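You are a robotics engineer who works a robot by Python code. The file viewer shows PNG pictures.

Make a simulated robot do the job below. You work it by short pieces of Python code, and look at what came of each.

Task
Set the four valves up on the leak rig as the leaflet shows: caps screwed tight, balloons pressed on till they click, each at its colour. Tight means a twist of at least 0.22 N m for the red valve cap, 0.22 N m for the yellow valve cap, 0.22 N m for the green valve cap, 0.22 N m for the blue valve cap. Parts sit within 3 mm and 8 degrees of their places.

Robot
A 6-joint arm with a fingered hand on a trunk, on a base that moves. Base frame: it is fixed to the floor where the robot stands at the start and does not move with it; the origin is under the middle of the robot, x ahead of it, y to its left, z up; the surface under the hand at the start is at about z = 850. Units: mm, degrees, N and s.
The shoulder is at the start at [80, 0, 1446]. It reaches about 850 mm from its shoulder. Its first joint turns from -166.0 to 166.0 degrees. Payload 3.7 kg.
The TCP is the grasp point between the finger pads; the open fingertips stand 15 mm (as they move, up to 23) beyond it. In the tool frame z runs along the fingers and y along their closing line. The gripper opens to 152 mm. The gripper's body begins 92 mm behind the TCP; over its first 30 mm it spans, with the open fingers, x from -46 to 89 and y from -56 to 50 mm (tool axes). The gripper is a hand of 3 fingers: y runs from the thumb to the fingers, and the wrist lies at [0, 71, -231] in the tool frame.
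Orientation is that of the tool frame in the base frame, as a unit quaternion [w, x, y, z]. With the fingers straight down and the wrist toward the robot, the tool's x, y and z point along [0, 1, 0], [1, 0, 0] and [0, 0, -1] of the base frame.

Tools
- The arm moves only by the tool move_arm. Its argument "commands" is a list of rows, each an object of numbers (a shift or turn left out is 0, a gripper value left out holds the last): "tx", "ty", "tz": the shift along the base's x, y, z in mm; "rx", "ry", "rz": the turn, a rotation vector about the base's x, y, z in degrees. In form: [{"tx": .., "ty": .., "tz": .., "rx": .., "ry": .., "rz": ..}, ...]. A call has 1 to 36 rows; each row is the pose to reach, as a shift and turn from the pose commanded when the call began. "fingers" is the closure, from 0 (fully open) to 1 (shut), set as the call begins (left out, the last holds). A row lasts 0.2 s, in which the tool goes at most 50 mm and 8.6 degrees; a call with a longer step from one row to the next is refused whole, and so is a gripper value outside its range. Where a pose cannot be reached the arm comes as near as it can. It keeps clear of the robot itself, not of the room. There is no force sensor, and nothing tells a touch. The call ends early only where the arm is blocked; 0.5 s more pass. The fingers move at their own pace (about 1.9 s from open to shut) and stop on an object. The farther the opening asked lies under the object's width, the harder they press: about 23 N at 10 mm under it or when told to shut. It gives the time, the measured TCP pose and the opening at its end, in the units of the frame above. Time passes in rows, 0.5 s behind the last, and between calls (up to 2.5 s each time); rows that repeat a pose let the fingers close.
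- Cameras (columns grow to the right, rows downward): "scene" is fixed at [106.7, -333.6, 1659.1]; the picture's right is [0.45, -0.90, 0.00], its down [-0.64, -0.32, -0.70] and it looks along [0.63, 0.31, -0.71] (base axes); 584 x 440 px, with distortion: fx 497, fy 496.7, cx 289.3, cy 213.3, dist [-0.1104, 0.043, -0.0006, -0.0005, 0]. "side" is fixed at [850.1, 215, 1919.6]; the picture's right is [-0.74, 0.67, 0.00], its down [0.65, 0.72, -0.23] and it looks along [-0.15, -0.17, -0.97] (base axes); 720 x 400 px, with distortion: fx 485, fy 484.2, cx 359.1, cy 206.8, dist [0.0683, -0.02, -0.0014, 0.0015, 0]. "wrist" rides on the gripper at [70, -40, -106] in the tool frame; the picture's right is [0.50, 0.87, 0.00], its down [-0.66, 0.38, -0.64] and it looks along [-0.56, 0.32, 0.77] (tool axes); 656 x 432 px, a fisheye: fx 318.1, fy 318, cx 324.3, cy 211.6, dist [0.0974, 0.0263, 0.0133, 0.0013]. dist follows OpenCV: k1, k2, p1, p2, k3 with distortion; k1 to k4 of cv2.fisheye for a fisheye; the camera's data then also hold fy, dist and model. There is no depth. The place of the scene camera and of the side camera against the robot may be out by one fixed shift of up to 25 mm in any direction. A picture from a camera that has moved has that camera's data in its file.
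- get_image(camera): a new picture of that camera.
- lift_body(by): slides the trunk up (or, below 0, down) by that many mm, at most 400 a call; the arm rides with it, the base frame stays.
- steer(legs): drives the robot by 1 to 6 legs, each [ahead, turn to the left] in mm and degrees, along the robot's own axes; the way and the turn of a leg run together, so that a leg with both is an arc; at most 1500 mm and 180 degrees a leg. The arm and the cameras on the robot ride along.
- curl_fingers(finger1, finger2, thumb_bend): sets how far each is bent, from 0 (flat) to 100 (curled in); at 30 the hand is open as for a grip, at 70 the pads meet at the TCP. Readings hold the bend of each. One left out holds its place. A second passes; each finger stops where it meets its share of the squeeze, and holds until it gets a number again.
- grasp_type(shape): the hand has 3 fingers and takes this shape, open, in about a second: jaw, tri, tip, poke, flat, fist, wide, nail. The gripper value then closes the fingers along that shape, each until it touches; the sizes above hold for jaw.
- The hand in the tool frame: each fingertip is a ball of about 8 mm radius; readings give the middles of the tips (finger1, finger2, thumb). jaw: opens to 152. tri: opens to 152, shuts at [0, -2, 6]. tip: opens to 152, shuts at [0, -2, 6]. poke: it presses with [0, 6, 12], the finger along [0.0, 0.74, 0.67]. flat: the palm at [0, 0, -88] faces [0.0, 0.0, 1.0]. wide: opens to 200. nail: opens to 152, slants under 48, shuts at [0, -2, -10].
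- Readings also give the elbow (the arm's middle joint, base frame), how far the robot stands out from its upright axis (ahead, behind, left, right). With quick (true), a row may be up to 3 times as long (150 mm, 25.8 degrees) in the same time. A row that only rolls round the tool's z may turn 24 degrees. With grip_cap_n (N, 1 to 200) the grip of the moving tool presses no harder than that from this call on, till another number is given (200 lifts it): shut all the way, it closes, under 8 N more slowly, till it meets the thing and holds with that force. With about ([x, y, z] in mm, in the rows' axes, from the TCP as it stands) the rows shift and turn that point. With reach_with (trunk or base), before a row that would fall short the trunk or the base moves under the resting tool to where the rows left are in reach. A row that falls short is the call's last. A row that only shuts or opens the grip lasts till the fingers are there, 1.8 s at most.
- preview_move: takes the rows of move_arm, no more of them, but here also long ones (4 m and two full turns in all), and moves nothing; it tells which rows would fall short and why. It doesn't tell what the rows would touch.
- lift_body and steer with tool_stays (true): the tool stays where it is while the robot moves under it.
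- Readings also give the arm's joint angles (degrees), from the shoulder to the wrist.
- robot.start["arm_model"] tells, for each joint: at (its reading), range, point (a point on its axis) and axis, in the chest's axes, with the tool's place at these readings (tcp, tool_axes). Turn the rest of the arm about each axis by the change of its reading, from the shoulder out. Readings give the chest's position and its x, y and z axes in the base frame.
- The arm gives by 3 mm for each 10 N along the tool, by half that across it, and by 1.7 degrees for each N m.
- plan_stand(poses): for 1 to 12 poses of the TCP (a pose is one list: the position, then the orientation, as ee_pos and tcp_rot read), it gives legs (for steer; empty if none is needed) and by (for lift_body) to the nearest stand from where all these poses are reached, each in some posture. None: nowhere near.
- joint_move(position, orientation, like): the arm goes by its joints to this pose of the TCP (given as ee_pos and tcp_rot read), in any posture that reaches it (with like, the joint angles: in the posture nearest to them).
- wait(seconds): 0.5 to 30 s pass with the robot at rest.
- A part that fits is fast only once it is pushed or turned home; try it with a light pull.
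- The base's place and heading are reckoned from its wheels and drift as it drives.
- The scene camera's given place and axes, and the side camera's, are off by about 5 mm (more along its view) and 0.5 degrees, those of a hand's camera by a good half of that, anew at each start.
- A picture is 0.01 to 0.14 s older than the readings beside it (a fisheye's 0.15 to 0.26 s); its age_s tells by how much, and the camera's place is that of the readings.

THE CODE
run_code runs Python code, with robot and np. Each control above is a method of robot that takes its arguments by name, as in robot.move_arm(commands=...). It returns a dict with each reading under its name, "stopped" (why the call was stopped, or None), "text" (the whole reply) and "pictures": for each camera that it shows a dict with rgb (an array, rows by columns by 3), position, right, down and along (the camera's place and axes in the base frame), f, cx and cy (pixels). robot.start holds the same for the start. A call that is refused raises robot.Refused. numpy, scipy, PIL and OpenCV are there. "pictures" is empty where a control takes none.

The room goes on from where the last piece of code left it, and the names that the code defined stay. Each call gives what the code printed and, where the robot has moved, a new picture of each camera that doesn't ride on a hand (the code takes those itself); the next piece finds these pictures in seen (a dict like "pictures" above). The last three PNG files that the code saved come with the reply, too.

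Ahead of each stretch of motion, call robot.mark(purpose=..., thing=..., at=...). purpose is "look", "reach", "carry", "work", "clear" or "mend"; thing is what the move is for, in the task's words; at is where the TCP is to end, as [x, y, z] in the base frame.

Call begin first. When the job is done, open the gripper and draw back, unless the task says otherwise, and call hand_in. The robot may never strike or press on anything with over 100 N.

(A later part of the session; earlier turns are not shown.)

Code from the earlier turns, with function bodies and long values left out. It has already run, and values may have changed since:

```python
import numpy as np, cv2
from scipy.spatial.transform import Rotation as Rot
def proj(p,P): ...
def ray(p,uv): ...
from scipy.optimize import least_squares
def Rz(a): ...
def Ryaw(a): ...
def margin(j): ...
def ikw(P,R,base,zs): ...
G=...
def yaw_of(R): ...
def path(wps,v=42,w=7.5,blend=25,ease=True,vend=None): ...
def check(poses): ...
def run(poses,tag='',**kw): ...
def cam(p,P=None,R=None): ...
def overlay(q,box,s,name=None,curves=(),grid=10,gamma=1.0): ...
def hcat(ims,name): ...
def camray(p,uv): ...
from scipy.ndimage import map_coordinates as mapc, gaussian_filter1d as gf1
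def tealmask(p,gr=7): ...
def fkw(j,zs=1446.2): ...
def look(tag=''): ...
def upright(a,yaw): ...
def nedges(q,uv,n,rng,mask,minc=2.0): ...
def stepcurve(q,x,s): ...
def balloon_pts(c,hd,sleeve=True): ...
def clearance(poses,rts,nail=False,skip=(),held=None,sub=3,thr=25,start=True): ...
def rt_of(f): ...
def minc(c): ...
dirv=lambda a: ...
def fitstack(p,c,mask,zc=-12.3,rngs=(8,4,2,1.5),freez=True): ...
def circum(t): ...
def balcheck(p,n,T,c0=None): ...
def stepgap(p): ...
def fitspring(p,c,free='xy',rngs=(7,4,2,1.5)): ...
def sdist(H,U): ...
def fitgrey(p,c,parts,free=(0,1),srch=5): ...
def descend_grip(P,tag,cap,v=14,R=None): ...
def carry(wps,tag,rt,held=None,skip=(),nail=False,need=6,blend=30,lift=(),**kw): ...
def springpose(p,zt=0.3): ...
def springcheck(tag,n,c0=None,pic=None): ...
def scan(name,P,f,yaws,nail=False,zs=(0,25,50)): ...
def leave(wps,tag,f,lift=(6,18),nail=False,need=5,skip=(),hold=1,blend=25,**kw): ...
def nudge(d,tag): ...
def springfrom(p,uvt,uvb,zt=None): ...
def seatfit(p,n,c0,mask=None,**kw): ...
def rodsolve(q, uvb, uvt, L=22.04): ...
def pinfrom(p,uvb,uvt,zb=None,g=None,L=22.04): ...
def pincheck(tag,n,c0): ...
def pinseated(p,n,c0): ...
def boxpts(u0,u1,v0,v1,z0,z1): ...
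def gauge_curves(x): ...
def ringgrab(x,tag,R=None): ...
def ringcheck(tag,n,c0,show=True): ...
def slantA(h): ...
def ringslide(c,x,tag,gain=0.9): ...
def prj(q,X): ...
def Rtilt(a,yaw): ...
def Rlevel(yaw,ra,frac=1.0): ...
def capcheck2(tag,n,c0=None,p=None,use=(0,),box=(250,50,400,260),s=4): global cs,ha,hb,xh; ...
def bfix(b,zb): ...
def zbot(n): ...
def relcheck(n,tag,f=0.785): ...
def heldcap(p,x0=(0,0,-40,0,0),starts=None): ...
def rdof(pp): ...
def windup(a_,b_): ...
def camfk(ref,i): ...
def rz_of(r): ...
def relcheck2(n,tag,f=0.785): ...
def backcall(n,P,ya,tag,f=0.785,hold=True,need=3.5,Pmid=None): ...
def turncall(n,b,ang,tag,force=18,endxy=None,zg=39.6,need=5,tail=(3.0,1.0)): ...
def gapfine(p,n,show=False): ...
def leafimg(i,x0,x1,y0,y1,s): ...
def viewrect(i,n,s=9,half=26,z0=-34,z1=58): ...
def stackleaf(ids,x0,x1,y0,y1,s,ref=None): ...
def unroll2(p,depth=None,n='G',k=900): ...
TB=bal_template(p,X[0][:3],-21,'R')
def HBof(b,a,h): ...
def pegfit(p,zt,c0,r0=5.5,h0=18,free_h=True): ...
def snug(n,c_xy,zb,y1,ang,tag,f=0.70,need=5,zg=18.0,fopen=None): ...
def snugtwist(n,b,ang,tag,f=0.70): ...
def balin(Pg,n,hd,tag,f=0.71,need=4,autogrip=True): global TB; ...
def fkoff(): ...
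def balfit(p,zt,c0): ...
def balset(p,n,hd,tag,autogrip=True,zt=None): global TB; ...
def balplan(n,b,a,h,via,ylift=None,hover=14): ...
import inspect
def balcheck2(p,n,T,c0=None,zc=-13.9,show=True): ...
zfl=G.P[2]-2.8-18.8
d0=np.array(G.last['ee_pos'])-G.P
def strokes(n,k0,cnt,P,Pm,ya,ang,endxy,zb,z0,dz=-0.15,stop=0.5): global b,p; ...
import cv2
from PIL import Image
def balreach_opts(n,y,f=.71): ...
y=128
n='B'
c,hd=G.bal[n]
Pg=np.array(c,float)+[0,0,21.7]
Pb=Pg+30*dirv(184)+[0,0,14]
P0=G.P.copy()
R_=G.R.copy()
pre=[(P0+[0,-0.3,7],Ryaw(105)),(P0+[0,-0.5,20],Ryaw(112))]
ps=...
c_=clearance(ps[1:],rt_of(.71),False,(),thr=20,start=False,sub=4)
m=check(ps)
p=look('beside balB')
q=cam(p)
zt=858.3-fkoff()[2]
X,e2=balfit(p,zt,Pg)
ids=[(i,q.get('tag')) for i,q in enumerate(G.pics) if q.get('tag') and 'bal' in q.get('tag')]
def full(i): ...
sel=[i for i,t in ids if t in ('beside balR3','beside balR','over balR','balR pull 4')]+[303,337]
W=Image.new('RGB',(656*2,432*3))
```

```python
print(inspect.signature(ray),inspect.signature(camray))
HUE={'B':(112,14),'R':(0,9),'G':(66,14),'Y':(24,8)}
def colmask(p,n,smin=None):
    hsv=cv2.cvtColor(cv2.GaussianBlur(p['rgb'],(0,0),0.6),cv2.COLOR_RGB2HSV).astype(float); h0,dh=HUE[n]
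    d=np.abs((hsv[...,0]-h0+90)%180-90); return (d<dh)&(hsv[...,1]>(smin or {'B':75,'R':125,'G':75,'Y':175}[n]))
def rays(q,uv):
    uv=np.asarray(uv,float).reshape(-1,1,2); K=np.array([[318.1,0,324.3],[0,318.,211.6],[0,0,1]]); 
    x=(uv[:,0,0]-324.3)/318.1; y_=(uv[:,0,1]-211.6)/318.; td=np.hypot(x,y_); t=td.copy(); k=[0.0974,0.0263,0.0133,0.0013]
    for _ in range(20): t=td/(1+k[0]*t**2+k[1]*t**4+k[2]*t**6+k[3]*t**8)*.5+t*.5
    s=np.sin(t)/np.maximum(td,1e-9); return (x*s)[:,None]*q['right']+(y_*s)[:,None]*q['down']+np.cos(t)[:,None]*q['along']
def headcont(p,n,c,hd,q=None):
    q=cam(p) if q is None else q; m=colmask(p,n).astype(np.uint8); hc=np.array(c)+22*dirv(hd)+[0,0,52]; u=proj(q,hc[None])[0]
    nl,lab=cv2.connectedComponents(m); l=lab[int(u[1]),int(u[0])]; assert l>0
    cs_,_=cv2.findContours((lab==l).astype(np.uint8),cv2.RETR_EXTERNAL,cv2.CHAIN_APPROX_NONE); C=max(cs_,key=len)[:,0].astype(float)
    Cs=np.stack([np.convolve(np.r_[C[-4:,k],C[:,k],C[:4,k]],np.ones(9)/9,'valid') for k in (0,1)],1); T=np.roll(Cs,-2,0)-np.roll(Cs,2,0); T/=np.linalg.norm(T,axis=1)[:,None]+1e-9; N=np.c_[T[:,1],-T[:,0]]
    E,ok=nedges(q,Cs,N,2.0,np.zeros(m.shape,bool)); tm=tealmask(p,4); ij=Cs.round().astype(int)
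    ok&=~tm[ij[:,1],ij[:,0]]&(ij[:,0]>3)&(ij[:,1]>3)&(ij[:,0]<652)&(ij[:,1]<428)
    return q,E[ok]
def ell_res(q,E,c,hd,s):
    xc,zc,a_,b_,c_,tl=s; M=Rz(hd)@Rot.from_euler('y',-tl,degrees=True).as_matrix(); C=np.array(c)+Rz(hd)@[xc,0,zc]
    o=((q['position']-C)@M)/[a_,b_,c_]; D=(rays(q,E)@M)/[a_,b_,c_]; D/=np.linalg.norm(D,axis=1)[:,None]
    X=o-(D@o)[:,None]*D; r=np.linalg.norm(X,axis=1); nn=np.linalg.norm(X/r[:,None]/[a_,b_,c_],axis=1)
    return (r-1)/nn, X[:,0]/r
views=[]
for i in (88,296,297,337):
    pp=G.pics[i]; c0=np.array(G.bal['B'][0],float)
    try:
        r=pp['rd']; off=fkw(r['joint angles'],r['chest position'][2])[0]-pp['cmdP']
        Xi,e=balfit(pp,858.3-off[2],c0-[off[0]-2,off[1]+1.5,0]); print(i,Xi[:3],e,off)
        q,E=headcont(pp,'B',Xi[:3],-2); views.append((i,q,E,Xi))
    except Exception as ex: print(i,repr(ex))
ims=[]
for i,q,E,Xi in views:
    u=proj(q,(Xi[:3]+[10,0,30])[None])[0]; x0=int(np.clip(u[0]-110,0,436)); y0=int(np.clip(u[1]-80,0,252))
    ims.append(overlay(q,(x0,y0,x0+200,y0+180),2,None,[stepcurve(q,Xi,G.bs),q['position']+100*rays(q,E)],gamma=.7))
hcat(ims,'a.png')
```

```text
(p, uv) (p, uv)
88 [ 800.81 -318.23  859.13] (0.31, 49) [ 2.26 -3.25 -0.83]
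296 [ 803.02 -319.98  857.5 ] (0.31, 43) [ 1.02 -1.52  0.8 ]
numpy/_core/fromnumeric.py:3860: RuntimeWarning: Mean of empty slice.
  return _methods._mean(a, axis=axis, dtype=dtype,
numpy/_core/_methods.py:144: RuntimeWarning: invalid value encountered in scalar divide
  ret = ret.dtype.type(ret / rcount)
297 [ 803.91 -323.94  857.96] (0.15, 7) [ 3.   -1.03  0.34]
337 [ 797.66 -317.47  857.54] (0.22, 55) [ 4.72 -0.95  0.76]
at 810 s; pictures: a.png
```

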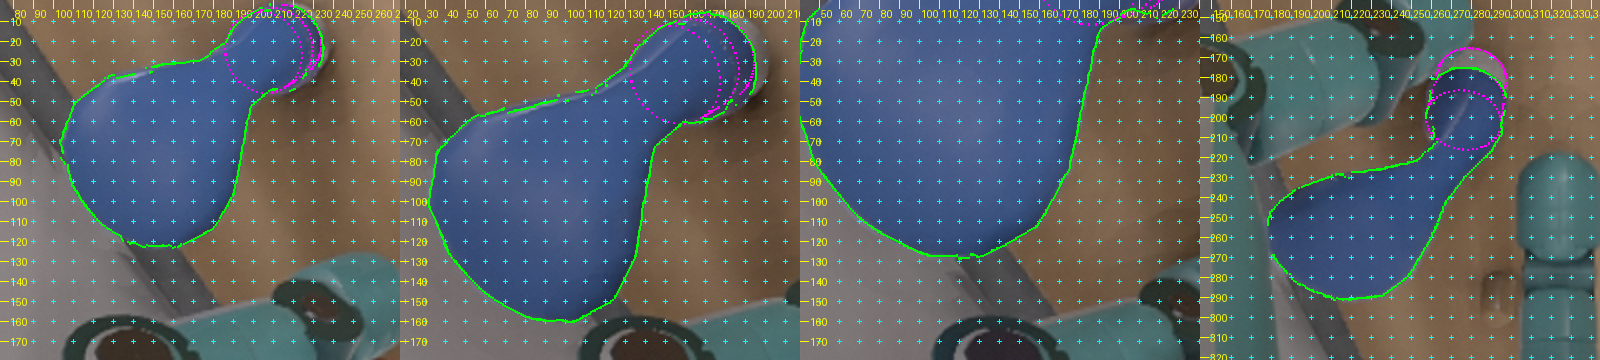

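```python
V=[v for v in views if v[0]!=297]
s=np.array([22,52.5,19,17,4,22.]); hdB=-2.
def selpts(q,E,c,hd,s,thr=4):
    r,lx=ell_res(q,E,c,hd,s); return E[(lx>-0.25)&(np.abs(r)<thr)]
for it in range(3):
    Es=[selpts(q,E,Xi[:3],hdB,s,6 if it==0 else 2) for i,q,E,Xi in V]
    o=least_squares(lambda x:np.concatenate([ell_res(q,E_,Xi[:3],x[0],x[1:])[0] for (i,q,E,Xi),E_ in zip(V,Es)]+[[(x[5]-4)/4]]),np.r_[hdB,s],loss='soft_l1',f_scale=.3); hdB,s=o.x[0],o.x[1:]
    print(np.round(o.x,2),np.round(np.sqrt(np.mean(o.fun**2)),2),[len(e) for e in Es])
G.head=s.copy()
def headfit(p,n,c,hd,q=None,free=False):
    q,E=headcont(p,n,c,hd,q)
    for thr in (6,2.5,1.5):
        E_=selpts(q,E,c,hd,G.head,thr); o=least_squares(lambda x:ell_res(q,E_,c,x[0],G.head)[0],[hd],loss='soft_l1',f_scale=.3); hd=o.x[0]
    return round(hd,1),round(float(np.sqrt(np.mean(o.fun**2))),2),len(E_)
for i,q,E,Xi in V: print(i,headfit(G.pics[i],'B',Xi[:3],-2))
# red on its cap (picture 302) and on the peg (297)
pp=G.pics[302]; Bc=pp['cmdP']+pp['cmdR']@np.array([0.09,1.13,20.5]); print('red on cap',headfit(pp,'R',Bc,-21))
pp=G.pics[299]; Bc=pp['cmdP']+pp['cmdR']@np.array([-0.2,0.73,21.09]); print('red hover',headfit(pp,'R',Bc,-20))
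pp=G.pics[298]; Bc=pp['cmdP']+pp['cmdR']@np.array([0.47,0.07,21.75]); print('red on peg',headfit(pp,'R',Bc,-40))
```

```text
[-1.82 23.53 51.34 17.08 18.62  3.51 10.93] 0.66 [139, 163, 107]
[-1.82 23.62 51.49 17.2  18.57  4.09  8.69] 0.67 [133, 156, 101]
[-1.81 23.63 51.54 17.3  18.55  4.35  7.77] 0.67 [131, 154, 100]
88 (np.float64(-2.9), 0.29, 132)
296 (np.float64(-0.8), 0.46, 154)
337 (np.float64(-1.3), 0.88, 84)
red on cap (np.float64(-19.2), 0.64, 66)
red hover (np.float64(-20.0), 0.66, 87)
red on peg (np.float64(-34.3), 0.67, 102)
at 810 s; pictures: none, as the robot has not moved
```

```python
def balin2(Pg,n,hd,tag,f=0.71,need=4):
    P0=G.P.copy(); d=np.array(Pg)-P0
    rows=[(P0+d*[.04,.04,.2],G.R),(P0+d*[.2,.2,.5],G.R),(P0+d*[.5,.5,.78],G.R),(P0+d*[.8,.8,.95],G.R),(P0+d*[.95,.95,1],G.R),(np.array(Pg,float),G.R)]
    c_=clearance(rows,rt_of(f),False,(),thr=16); print(c_,check(rows).min()); assert minc(c_)>=need
    run(rows,tag,fingers=f); p=look(tag); return balset(p,n,hd,tag)
Pg=np.array([799.2,-317.3,879.6]); G.obs['balB']=balloon_pts([799.2,-317.3,857.8],-2)
p,c,r_=balin2(Pg,'B',-2,'at balB')
if r_: b,a,h=r_[:3]; print(b,a,h)
```

```text
{'balB': (6.1, 'f23', 2)} 9.0
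at balB t=812.0 cmd=[ 799.2 -317.3  879.6] yaw=128.0 meas-cmd=[ 2.4 -1.6  0.5] drot=[-0.0, 0.36, -0.08] open=42.5 stopped=None
    j [44.4, 38.7, 0.0, 38.5, -15.6, -39.6, -156.1] tips [[27.2, 15.1, 5.7], [-25.7, 14.5, 5.7], [-0.3, -29.8, 6.5]] bend [58.0, 59.0, 59.0] zs 1446.7
   rest rd-cmd [ 2.6 -1.8  0.7] [-0.    0.36 -0.08] fk-cmd [ 3.42 -0.16  0.21] open 42.5 [[27.2, 15.1, 5.7], [-25.7, 14.5, 5.7], [-0.3, -29.8, 6.5]]
pic 338 wrist at balB
[ 798.17 -318.36  858.09] (0.27, 70) base in tool [ 1.47 -0.2  21.51]
template 219
at balB grip t=814.0 cmd=[ 799.2 -317.3  879.6] yaw=128.0 meas-cmd=[ 2.7 -1.4  0.7] drot=[-0.0, 0.36, -0.08] open=15.4 stopped=None
    j [44.4, 38.7, 0.0, 38.6, -15.6, -39.6, -156.1] tips [[14.5, 9.6, 7.3], [-12.2, 6.8, 7.2], [0.3, -16.6, 5.9]] bend [65.0, 66.0, 65.0] zs 1446.7
   rest rd-cmd [ 2.5 -1.7  0.6] [-0.    0.36 -0.08] fk-cmd [ 3.42 -0.16  0.21] open 14.9 [[12.6, 8.4, 6.6], [-12.0, 6.7, 6.2], [0.3, -16.6, 5.9]]
pic 339 wrist at balB grip
 balloon in hand: shift [ 0.25 -0.34  0.95] turn [ 1.3 -0.7 -1.9] fit 0.2 180
[ 1.13 -0.47 20.56] [-0.02  0.01  1.  ] [-0.74 -0.67 -0.01]
at 814 s; pictures: scene, side, a.png
```

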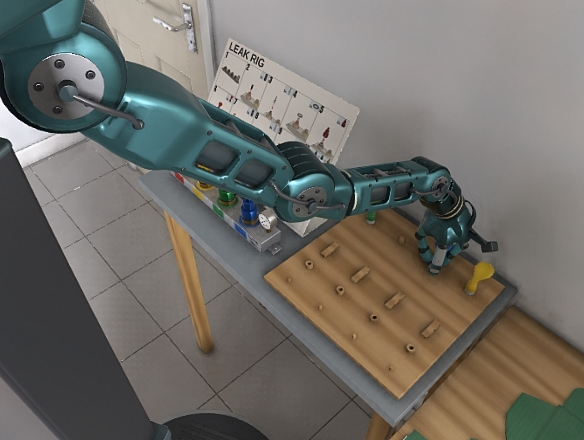

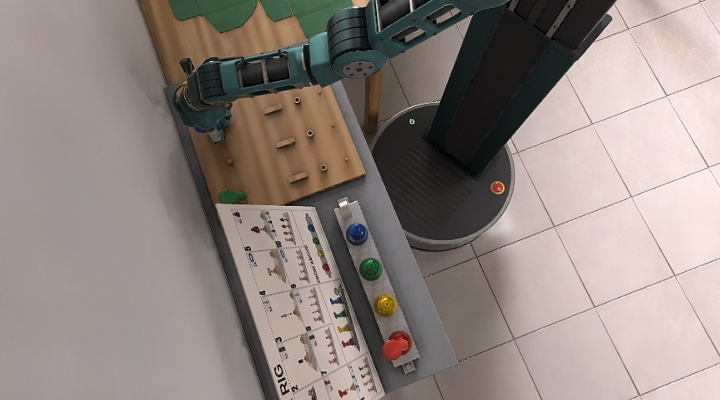

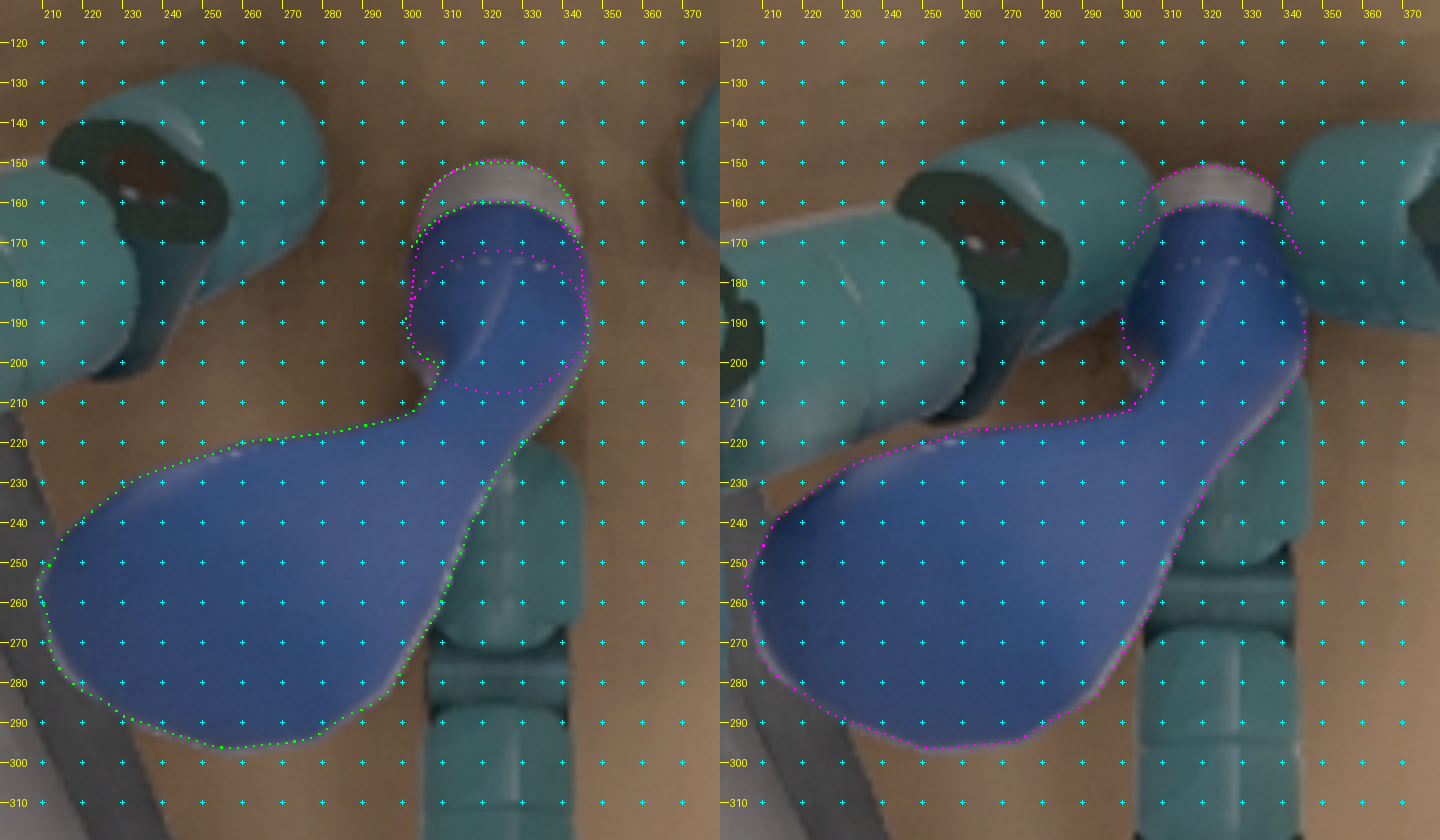

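```python
sideR=seen['side']
G.obs.pop('balB',None)
def balplan2(n,b,a,h,via,hover=13,up=7,off=(-0.3,1.5),pre_z=(5,14,28)):
    y=yaw_of(G.R)%360+(-21-np.degrees(np.arctan2(*(G.R@h)[1::-1]))); Rn=upright(a,y); s=np.array(G.seat[n],float)
    Ph=s+[off[0],off[1],48.0+hover]-Rn@b; P0=G.P.copy(); HB=HBof(b,a,h)
    pre=[(P0+[0,0,z],G.R) for z in pre_z]; Pk=G.P; G.P=(pre[-1][0] if pre else P0)
    ps=pre+path(via(P0,Ph,y)+[(Ph,Rn)],blend=18); G.P=Pk
    c_=clearance(ps,17,False,(),HB,thr=22); print('place yaw',round(y,1),len(ps),c_,check(ps)); return ps,c_,y
ps,c_,yB=balplan2('B',b,a,h,lambda P0,Ph,y:[(P0+[-3,4,62],Ryaw(127)),(np.array([762,-140,985.]),Ryaw(122)),(Ph+[2,-30,10],Ryaw(y+3))])
assert minc(c_)>=8 and check(ps).min()>=2.5
robot.mark(purpose='carry',thing='blue balloon',at=[float(v) for v in np.round(ps[-1][0],1)])
run(ps,'carry balB',grip_cap_n=23)
p=look('balB hover')
b,a,c=balcheck2(p,'B',TB,c0=G.seat['B']+[0,0,1.5])
```

```text
place yaw 110.9 15 {'capB': (12.0, 'held', 14)} [14. 13. 12. 12. 14. 17. 21. 25. 28. 24. 19. 14.  9.  6.  4.]
carry balB t=818.0 cmd=[731.5  79.  984.8] yaw=110.9 meas-cmd=[ 3.3 -3.8 -0.7] drot=[0.06, 0.27, -0.07] open=15.5 stopped=None
    j [-10.9, 14.2, 0.0, 103.5, -43.8, -110.4, -111.6] tips [[13.5, 7.3, 6.2], [-11.2, 6.0, 4.8], [-0.5, -14.5, 5.3]] bend [67.0, 68.0, 65.0] zs 1446.7
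   rest rd-cmd [ 3.33 -3.31 -0.52] [ 0.06  0.27 -0.07] fk-cmd [ 3.66 -2.6   0.26] open 15.0 [[13.5, 7.3, 6.2], [-11.2, 6.0, 4.8], [0.0, -15.4, 5.5]]
pic 340 wrist balB hover
 balloon in hand: shift [-0.12 -0.87  1.94] turn [ 2.3 -1.5 -0.7] fit 0.24 182
 seat [728.6   78.09 904.8 ] (0.26, 292) collar base - nozzle top [ 1.38 -0.47 13.5 ]
 seat [728.58  78.08 904.88] (0.26, 292) collar base - nozzle top [ 1.39 -0.45 13.42]
 b [ 1.42 -0.57 19.56] tips centre [ 1.55 -0.96] tilt [1.  0.8] head -19.8
at 818 s; pictures: scene, side, b.png
```

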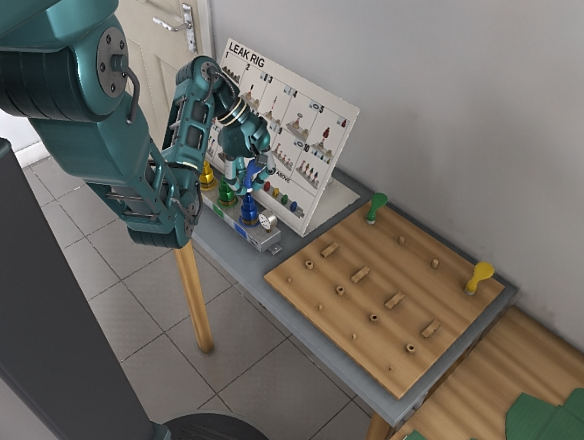

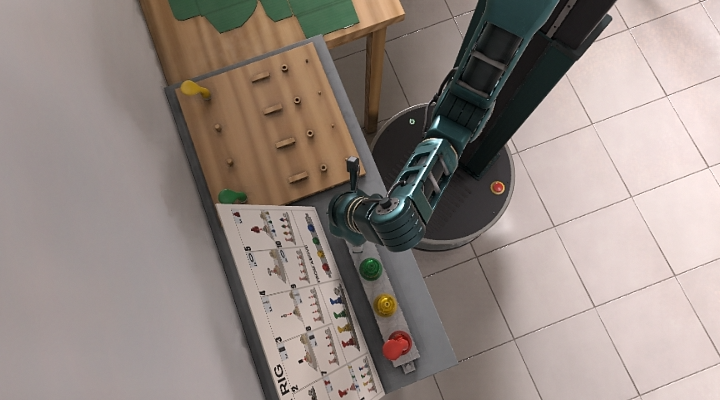

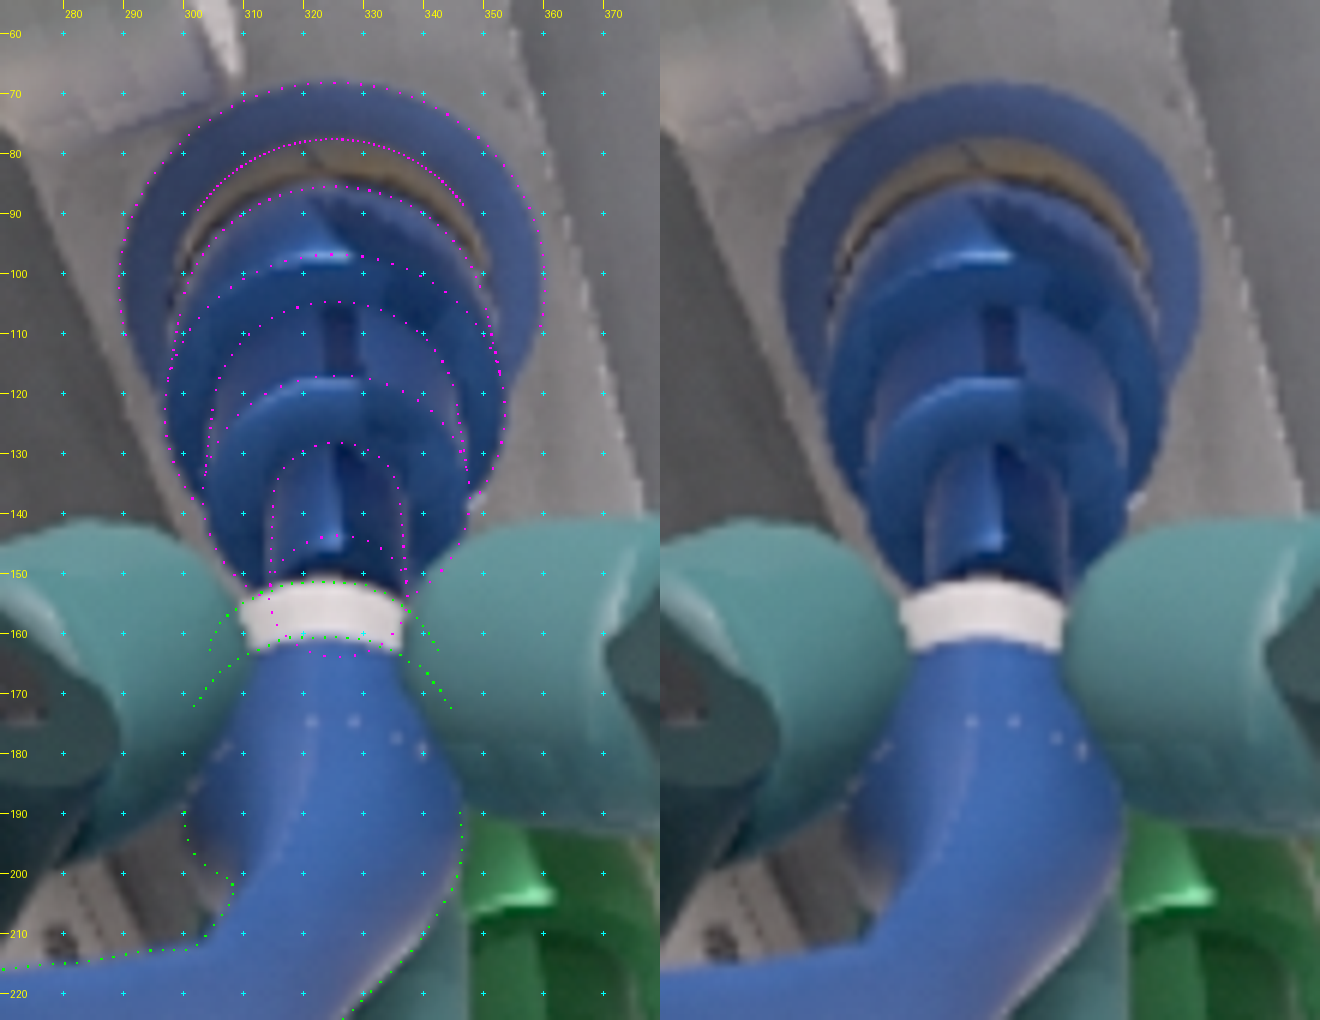

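```python
def balabove(n,b,a,cs,hd_now,tag,adj=(0,0),gap=2.8,thing=''):
    Rn=upright(a,yaw_of(G.R)%360+(-21-hd_now)); Pt=np.array(cs)+[adj[0],adj[1],47+gap]-Rn@b
    robot.mark(purpose='carry',thing=thing,at=[float(v) for v in np.round(Pt,1)])
    run([(G.P*[.3,.3,.5]+Pt*[.7,.7,.5],Rn),(Pt,Rn)],tag); p=look(tag)
    return (p,)+balcheck2(p,n,TB,c0=np.array(cs))
p,b,a,c=balabove('B',b,a,c,-19.8,'balB above',adj=(0.7,-0.5),thing='blue balloon')
```

```text
balB above t=819.4 cmd=[731.2  79.2 974.1] yaw=109.7 meas-cmd=[ 1.  -2.8  1.4] drot=[0.11, -0.09, 0.19] open=15.0 stopped=None
    j [-11.4, 14.2, 0.0, 101.2, -44.3, -110.2, -109.8] tips [[13.5, 7.3, 6.2], [-11.2, 6.0, 4.8], [0.0, -15.4, 5.5]] bend [67.0, 68.0, 65.0] zs 1446.7
   rest rd-cmd [ 1.35 -2.48  1.36] [ 0.11 -0.09  0.07] fk-cmd [ 2.07 -1.85  1.8 ] open 15.4 [[13.5, 7.3, 6.2], [-11.2, 6.0, 4.8], [0.0, -15.4, 5.5]]
pic 341 wrist balB above
 balloon in hand: shift [-0.14 -0.8   2.02] turn [ 2.2 -1.5 -0.4] fit 0.24 173
 seat [729.36  77.18 904.88] (0.27, 266) collar base - nozzle top [-0.08  0.43  2.88]
 seat [729.44  77.3  904.31] (0.26, 265) collar base - nozzle top [-0.16  0.31  3.44]
 b [ 1.42 -0.54 19.48] tips centre [ 1.55 -0.96] tilt [-0.1 -0.1] head -20.7
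at 820 s; pictures: scene, side, b.png
```

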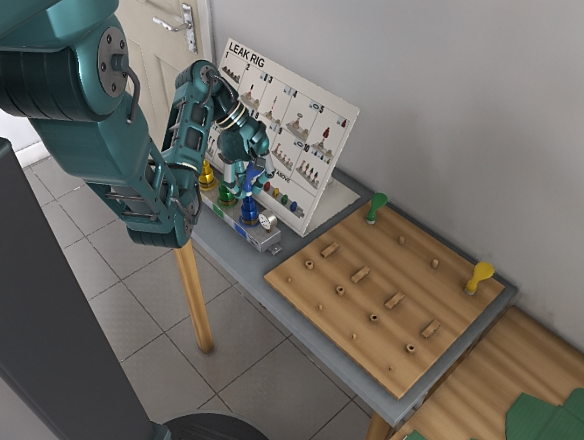

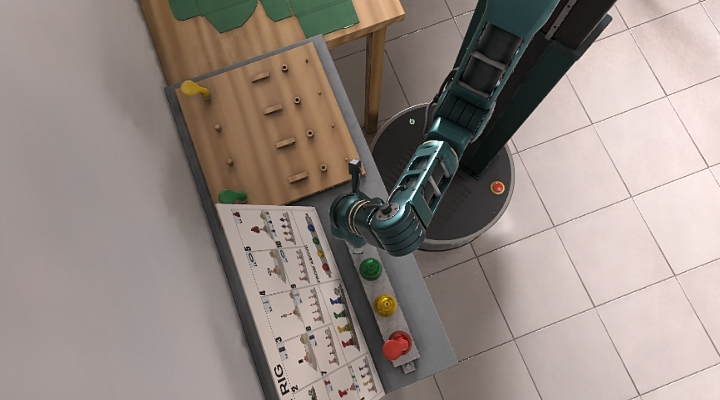

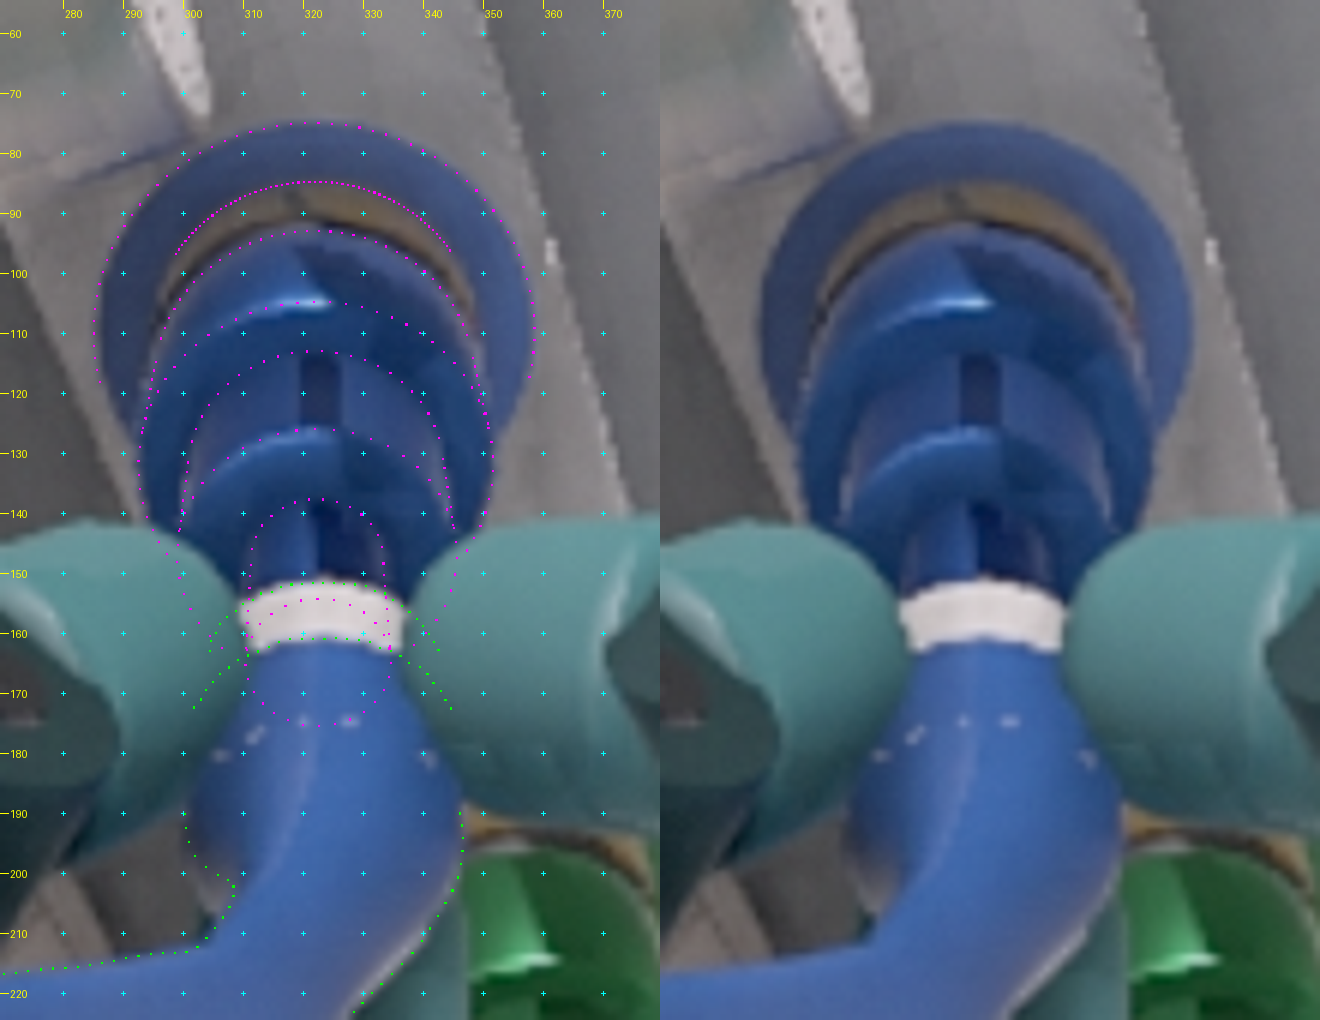

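```python
def balpress(n,err,gap,c,tag,thing,depth=8.7):
    global d0,f0,zfl
    P0=G.P.copy()-[err[0],err[1],0]; zfl=G.P[2]-gap-18.8; d0=np.array(G.last['ee_pos'])-G.P; f0=fkoff()
    robot.mark(purpose='work',thing=thing+': press on till it clicks',at=[float(round(P0[0],1)),float(round(P0[1],1)),float(round(zfl-depth,1))])
    run([(P0-[0,0,4.5],G.R),(P0-[0,0,9],G.R)],tag+' dip')
    d1=np.array(G.last['ee_pos'])-G.P; print('dz',d1-d0,fkoff()-f0)
    if d1[2]-d0[2]<2.0 and (fkoff()-f0)[2]<2.5:
        zs_=[P0[2]-14,P0[2]-19,zfl-2,zfl-5.5,zfl-depth,zfl-depth]
        run([(np.array([P0[0],P0[1],z]),G.R) for z in zs_],tag+' press')
        p=look(tag+' press'); print('dz',np.array(G.last['ee_pos'])-G.P-d0,fkoff()-f0)
        return (p,)+balcheck2(p,n,TB,c0=np.array(c)-[0,0,6.5])
    p=look(tag+' dip'); print('BLOCKED'); return (p,)+balcheck2(p,n,TB,c0=np.array(c))
cB=c.copy()
p,b,a,c=balpress('B',(-0.1,0.35),3.1,cB,'balB','blue balloon')
```

```text
balB dip t=820.8 cmd=[731.3  78.8 965.1] yaw=109.7 meas-cmd=[ 1.6 -1.4  0.1] drot=[0.11, -0.09, 0.07] open=15.4 stopped=None
    j [-11.3, 13.8, 0.0, 99.3, -43.8, -108.6, -108.2] tips [[13.5, 7.3, 6.2], [-10.6, 6.7, 5.5], [0.0, -14.5, 5.0]] bend [67.0, 68.0, 65.0] zs 1446.7
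dz [ 0.3   1.05 -1.3 ] [ 0.41 -0.31 -1.9 ]
balB press t=822.4 cmd=[731.3  78.8 943.5] yaw=109.7 meas-cmd=[ 1.8 -1.3  7.3] drot=[0.05, -0.45, -0.03] open=17.0 stopped=None
    j [-11.5, 13.4, 0.0, 96.8, -43.2, -106.4, -105.6] tips [[11.6, 6.2, 3.9], [-9.5, 5.4, 4.0], [0.0, -14.5, 5.0]] bend [67.0, 69.0, 65.0] zs 1445.8
   rest rd-cmd [ 1.95 -1.23  7.26] [ 0.03 -0.34 -0.03] fk-cmd [ 4.06 -1.16  6.33] open 17.0 [[11.6, 6.2, 3.9], [-9.5, 5.4, 4.0], [0.0, -14.5, 5.0]]
pic 342 wrist balB press
dz [0.6  1.25 5.9 ] [1.99 0.68 4.53]
 balloon in hand: shift [-0.25 -1.39  4.28] turn [ 2.4 -1.2 -0.6] fit 0.25 174
 seat [728.84  77.09 897.82] (0.26, 209) collar base - nozzle top [  0.29  -0.22 -18.37]
 seat [728.67  76.87 898.79] (0.27, 209) collar base - nozzle top [  0.46   0.01 -19.35]
 b [ 1.88 -0.85 17.22] tips centre [ 1.33 -1.65] tilt [-0.2  0.1] head -20.8
at 823 s; pictures: scene, side, b.png
```

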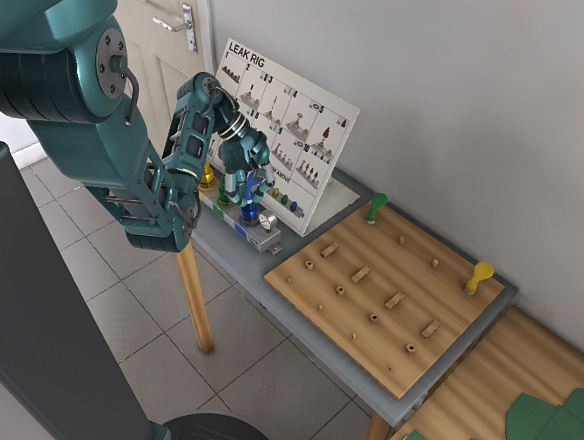

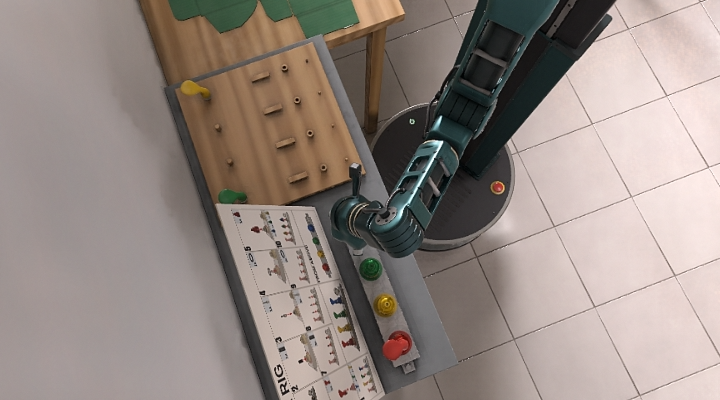

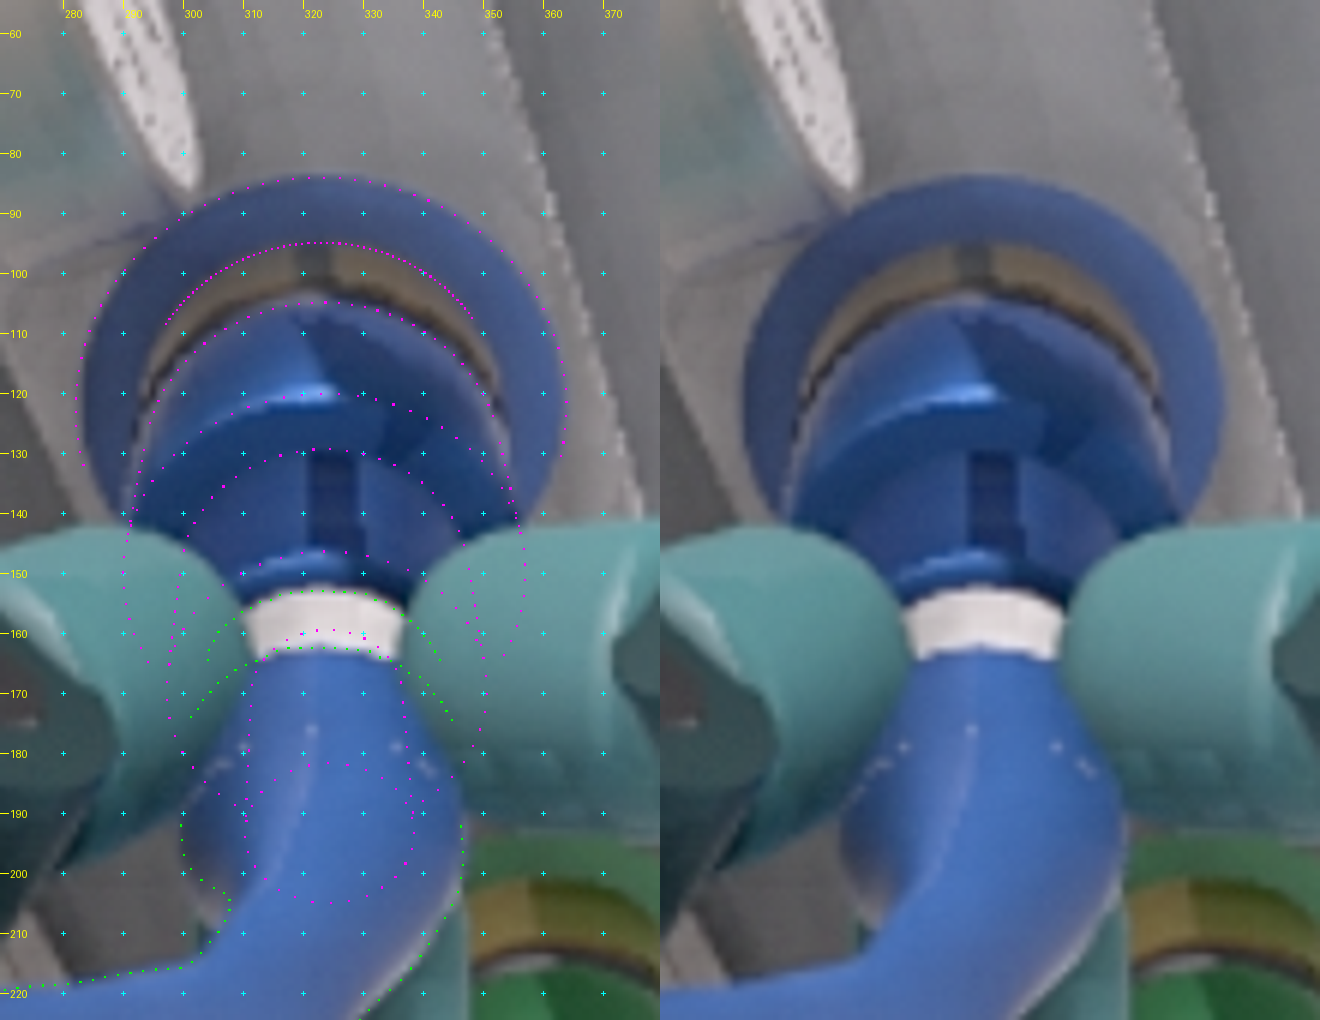

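```python
def stepgap2(p,ch):
    a=p['rgb'].astype(float); col=a[135:175,318:326].mean(1); vv=np.arange(136,173,.05)
    w=mapc(col.min(1),[vv-135],order=3); g=np.gradient(w); i=np.argmax(g*(vv>145)*(vv<165)); r=mapc(col[:,ch],[vv-135],order=3); j=np.argmax(r*(vv<vv[i]-2.2)*(vv>vv[i]-14))
    return float(round(vv[j],2)),float(round(vv[i],2)),float(round(vv[i]-vv[j],2))
def balpull(n,z,c,tag,thing,ch):
    P0=G.P.copy(); g0=stepgap2(G.pics[-1] if not isinstance(G.pics,dict) else G.pics[max(G.pics)],ch)
    robot.mark(purpose='work',thing=thing+': light pull to check the click',at=[float(round(P0[0],1)),float(round(P0[1],1)),float(z)])
    run([(np.array([P0[0],P0[1],z_]),G.R) for z_ in (z-6,z-2,z)],tag+' pull')
    p=look(tag+' pull'); print('gap pressed',g0,'pulled',stepgap2(p,ch))
    return (p,)+balcheck2(p,n,TB,c0=np.array(c)+[0,0,2])
p,b,a,c=balpull('B',954.3,cB,'balB','blue balloon',2)
```

```text
balB pull t=823.9 cmd=[731.3  78.8 954.3] yaw=109.7 meas-cmd=[ 1.2 -2.2 -0.8] drot=[0.05, 0.24, 0.07] open=16.5 stopped=None
    j [-11.3, 13.4, 0.0, 97.4, -43.2, -107.1, -106.5] tips [[12.7, 7.1, 4.8], [-11.7, 6.0, 4.2], [0.0, -14.5, 5.0]] bend [67.0, 69.0, 65.0] zs 1447.2
   rest rd-cmd [ 1.35 -2.13 -0.4 ] [0.05 0.24 0.07] fk-cmd [ 2.08 -1.36  0.11] open 16.0 [[13.2, 6.9, 6.2], [-11.4, 6.5, 5.1], [-0.2, -16.1, 5.5]]
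pic 343 wrist balB pull
gap pressed (147.65, 153.1, 5.45) pulled (145.7, 150.45, 4.75)
 balloon in hand: shift [-0.25 -1.54  2.62] turn [ 2.4 -1.8 -0.9] fit 0.26 177
 seat [729.48  76.88 906.31] (0.23, 208) collar base - nozzle top [ -0.3   -0.25 -17.77]
 seat [729.49  76.9  906.26] (0.23, 209) collar base - nozzle top [ -0.31  -0.26 -17.71]
 b [ 1.85 -1.06 18.87] tips centre [ 1.03 -1.41] tilt [ 0.4 -0.1] head -21.2
at 824 s; pictures: scene, side, b.png
```

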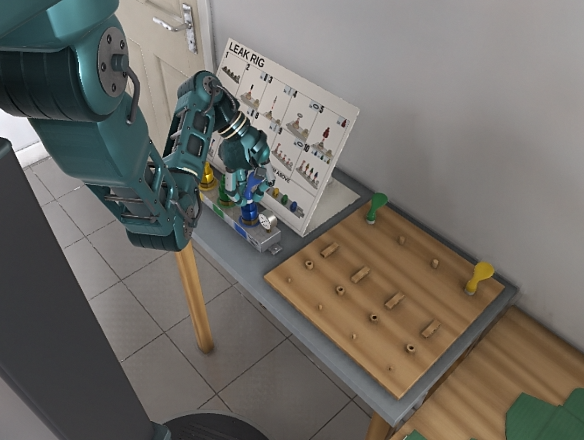

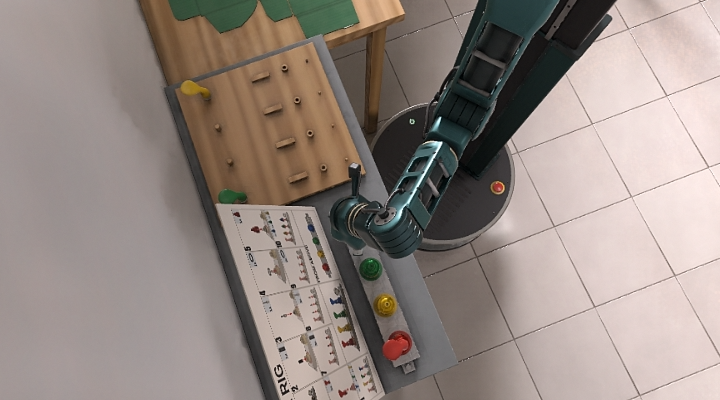

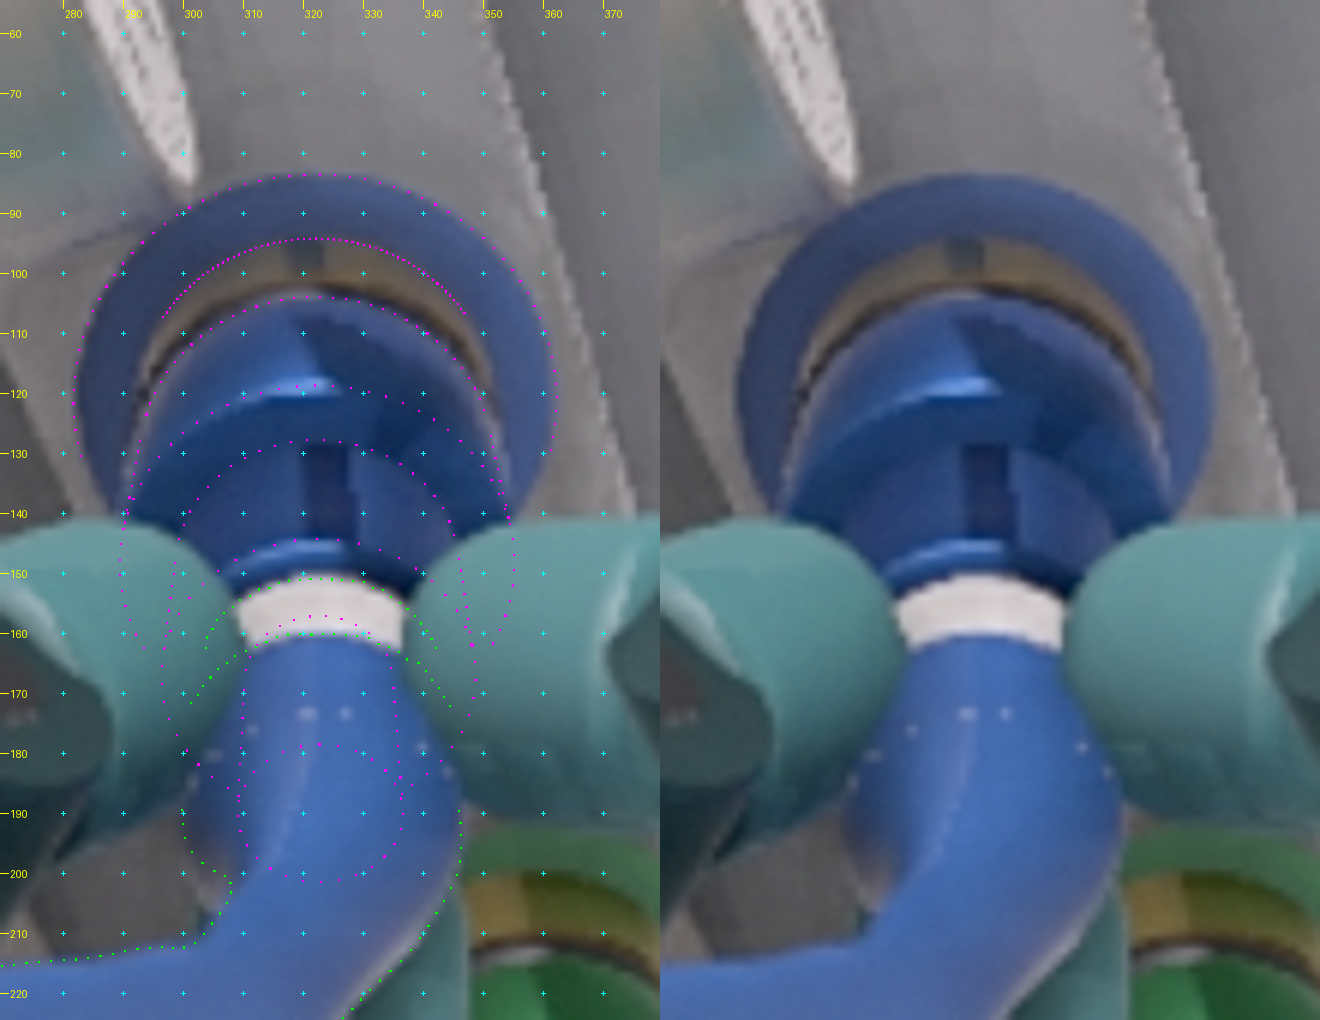

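```python
run([(G.P+[0,0,2.2],G.R)],'balB pull2'); p=look('balB pull2'); print(stepgap2(p,2))
b,a,c=balcheck2(p,'B',TB,c0=cB+[0,0,3])
```

```text
balB pull2 t=825.0 cmd=[731.3  78.8 956.5] yaw=109.7 meas-cmd=[ 0.8 -1.1 -2.4] drot=[0.05, 0.24, 0.07] open=15.9 stopped=None
    j [-11.3, 13.4, 0.0, 97.6, -43.2, -107.3, -106.7] tips [[13.2, 6.9, 6.2], [-11.4, 6.5, 5.1], [-0.2, -16.1, 5.5]] bend [67.0, 69.0, 65.0] zs 1445.3
   rest rd-cmd [ 0.95 -1.23 -2.5 ] [0.05 0.24 0.07] fk-cmd [ 1.89 -1.7  -3.65] open 15.8 [[13.2, 6.9, 6.2], [-10.3, 6.2, 3.8], [0.4, -15.2, 6.1]]
pic 344 wrist balB pull2
(145.45, 150.35, 4.9)
 balloon in hand: shift [-0.3  -1.54  2.2 ] turn [ 2.3 -2.  -1.1] fit 0.3 178
 seat [729.58  77.11 907.32] (0.24, 212) collar base - nozzle top [ -0.44  -0.5  -16.98]
 seat [729.44  76.91 908.15] (0.25, 217) collar base - nozzle top [ -0.29  -0.3  -17.82]
 b [ 1.86 -1.08 19.29] tips centre [ 1.68 -1.18] tilt [ 0.5 -0.2] head -21.4
at 825 s; pictures: scene, side, b.png
```

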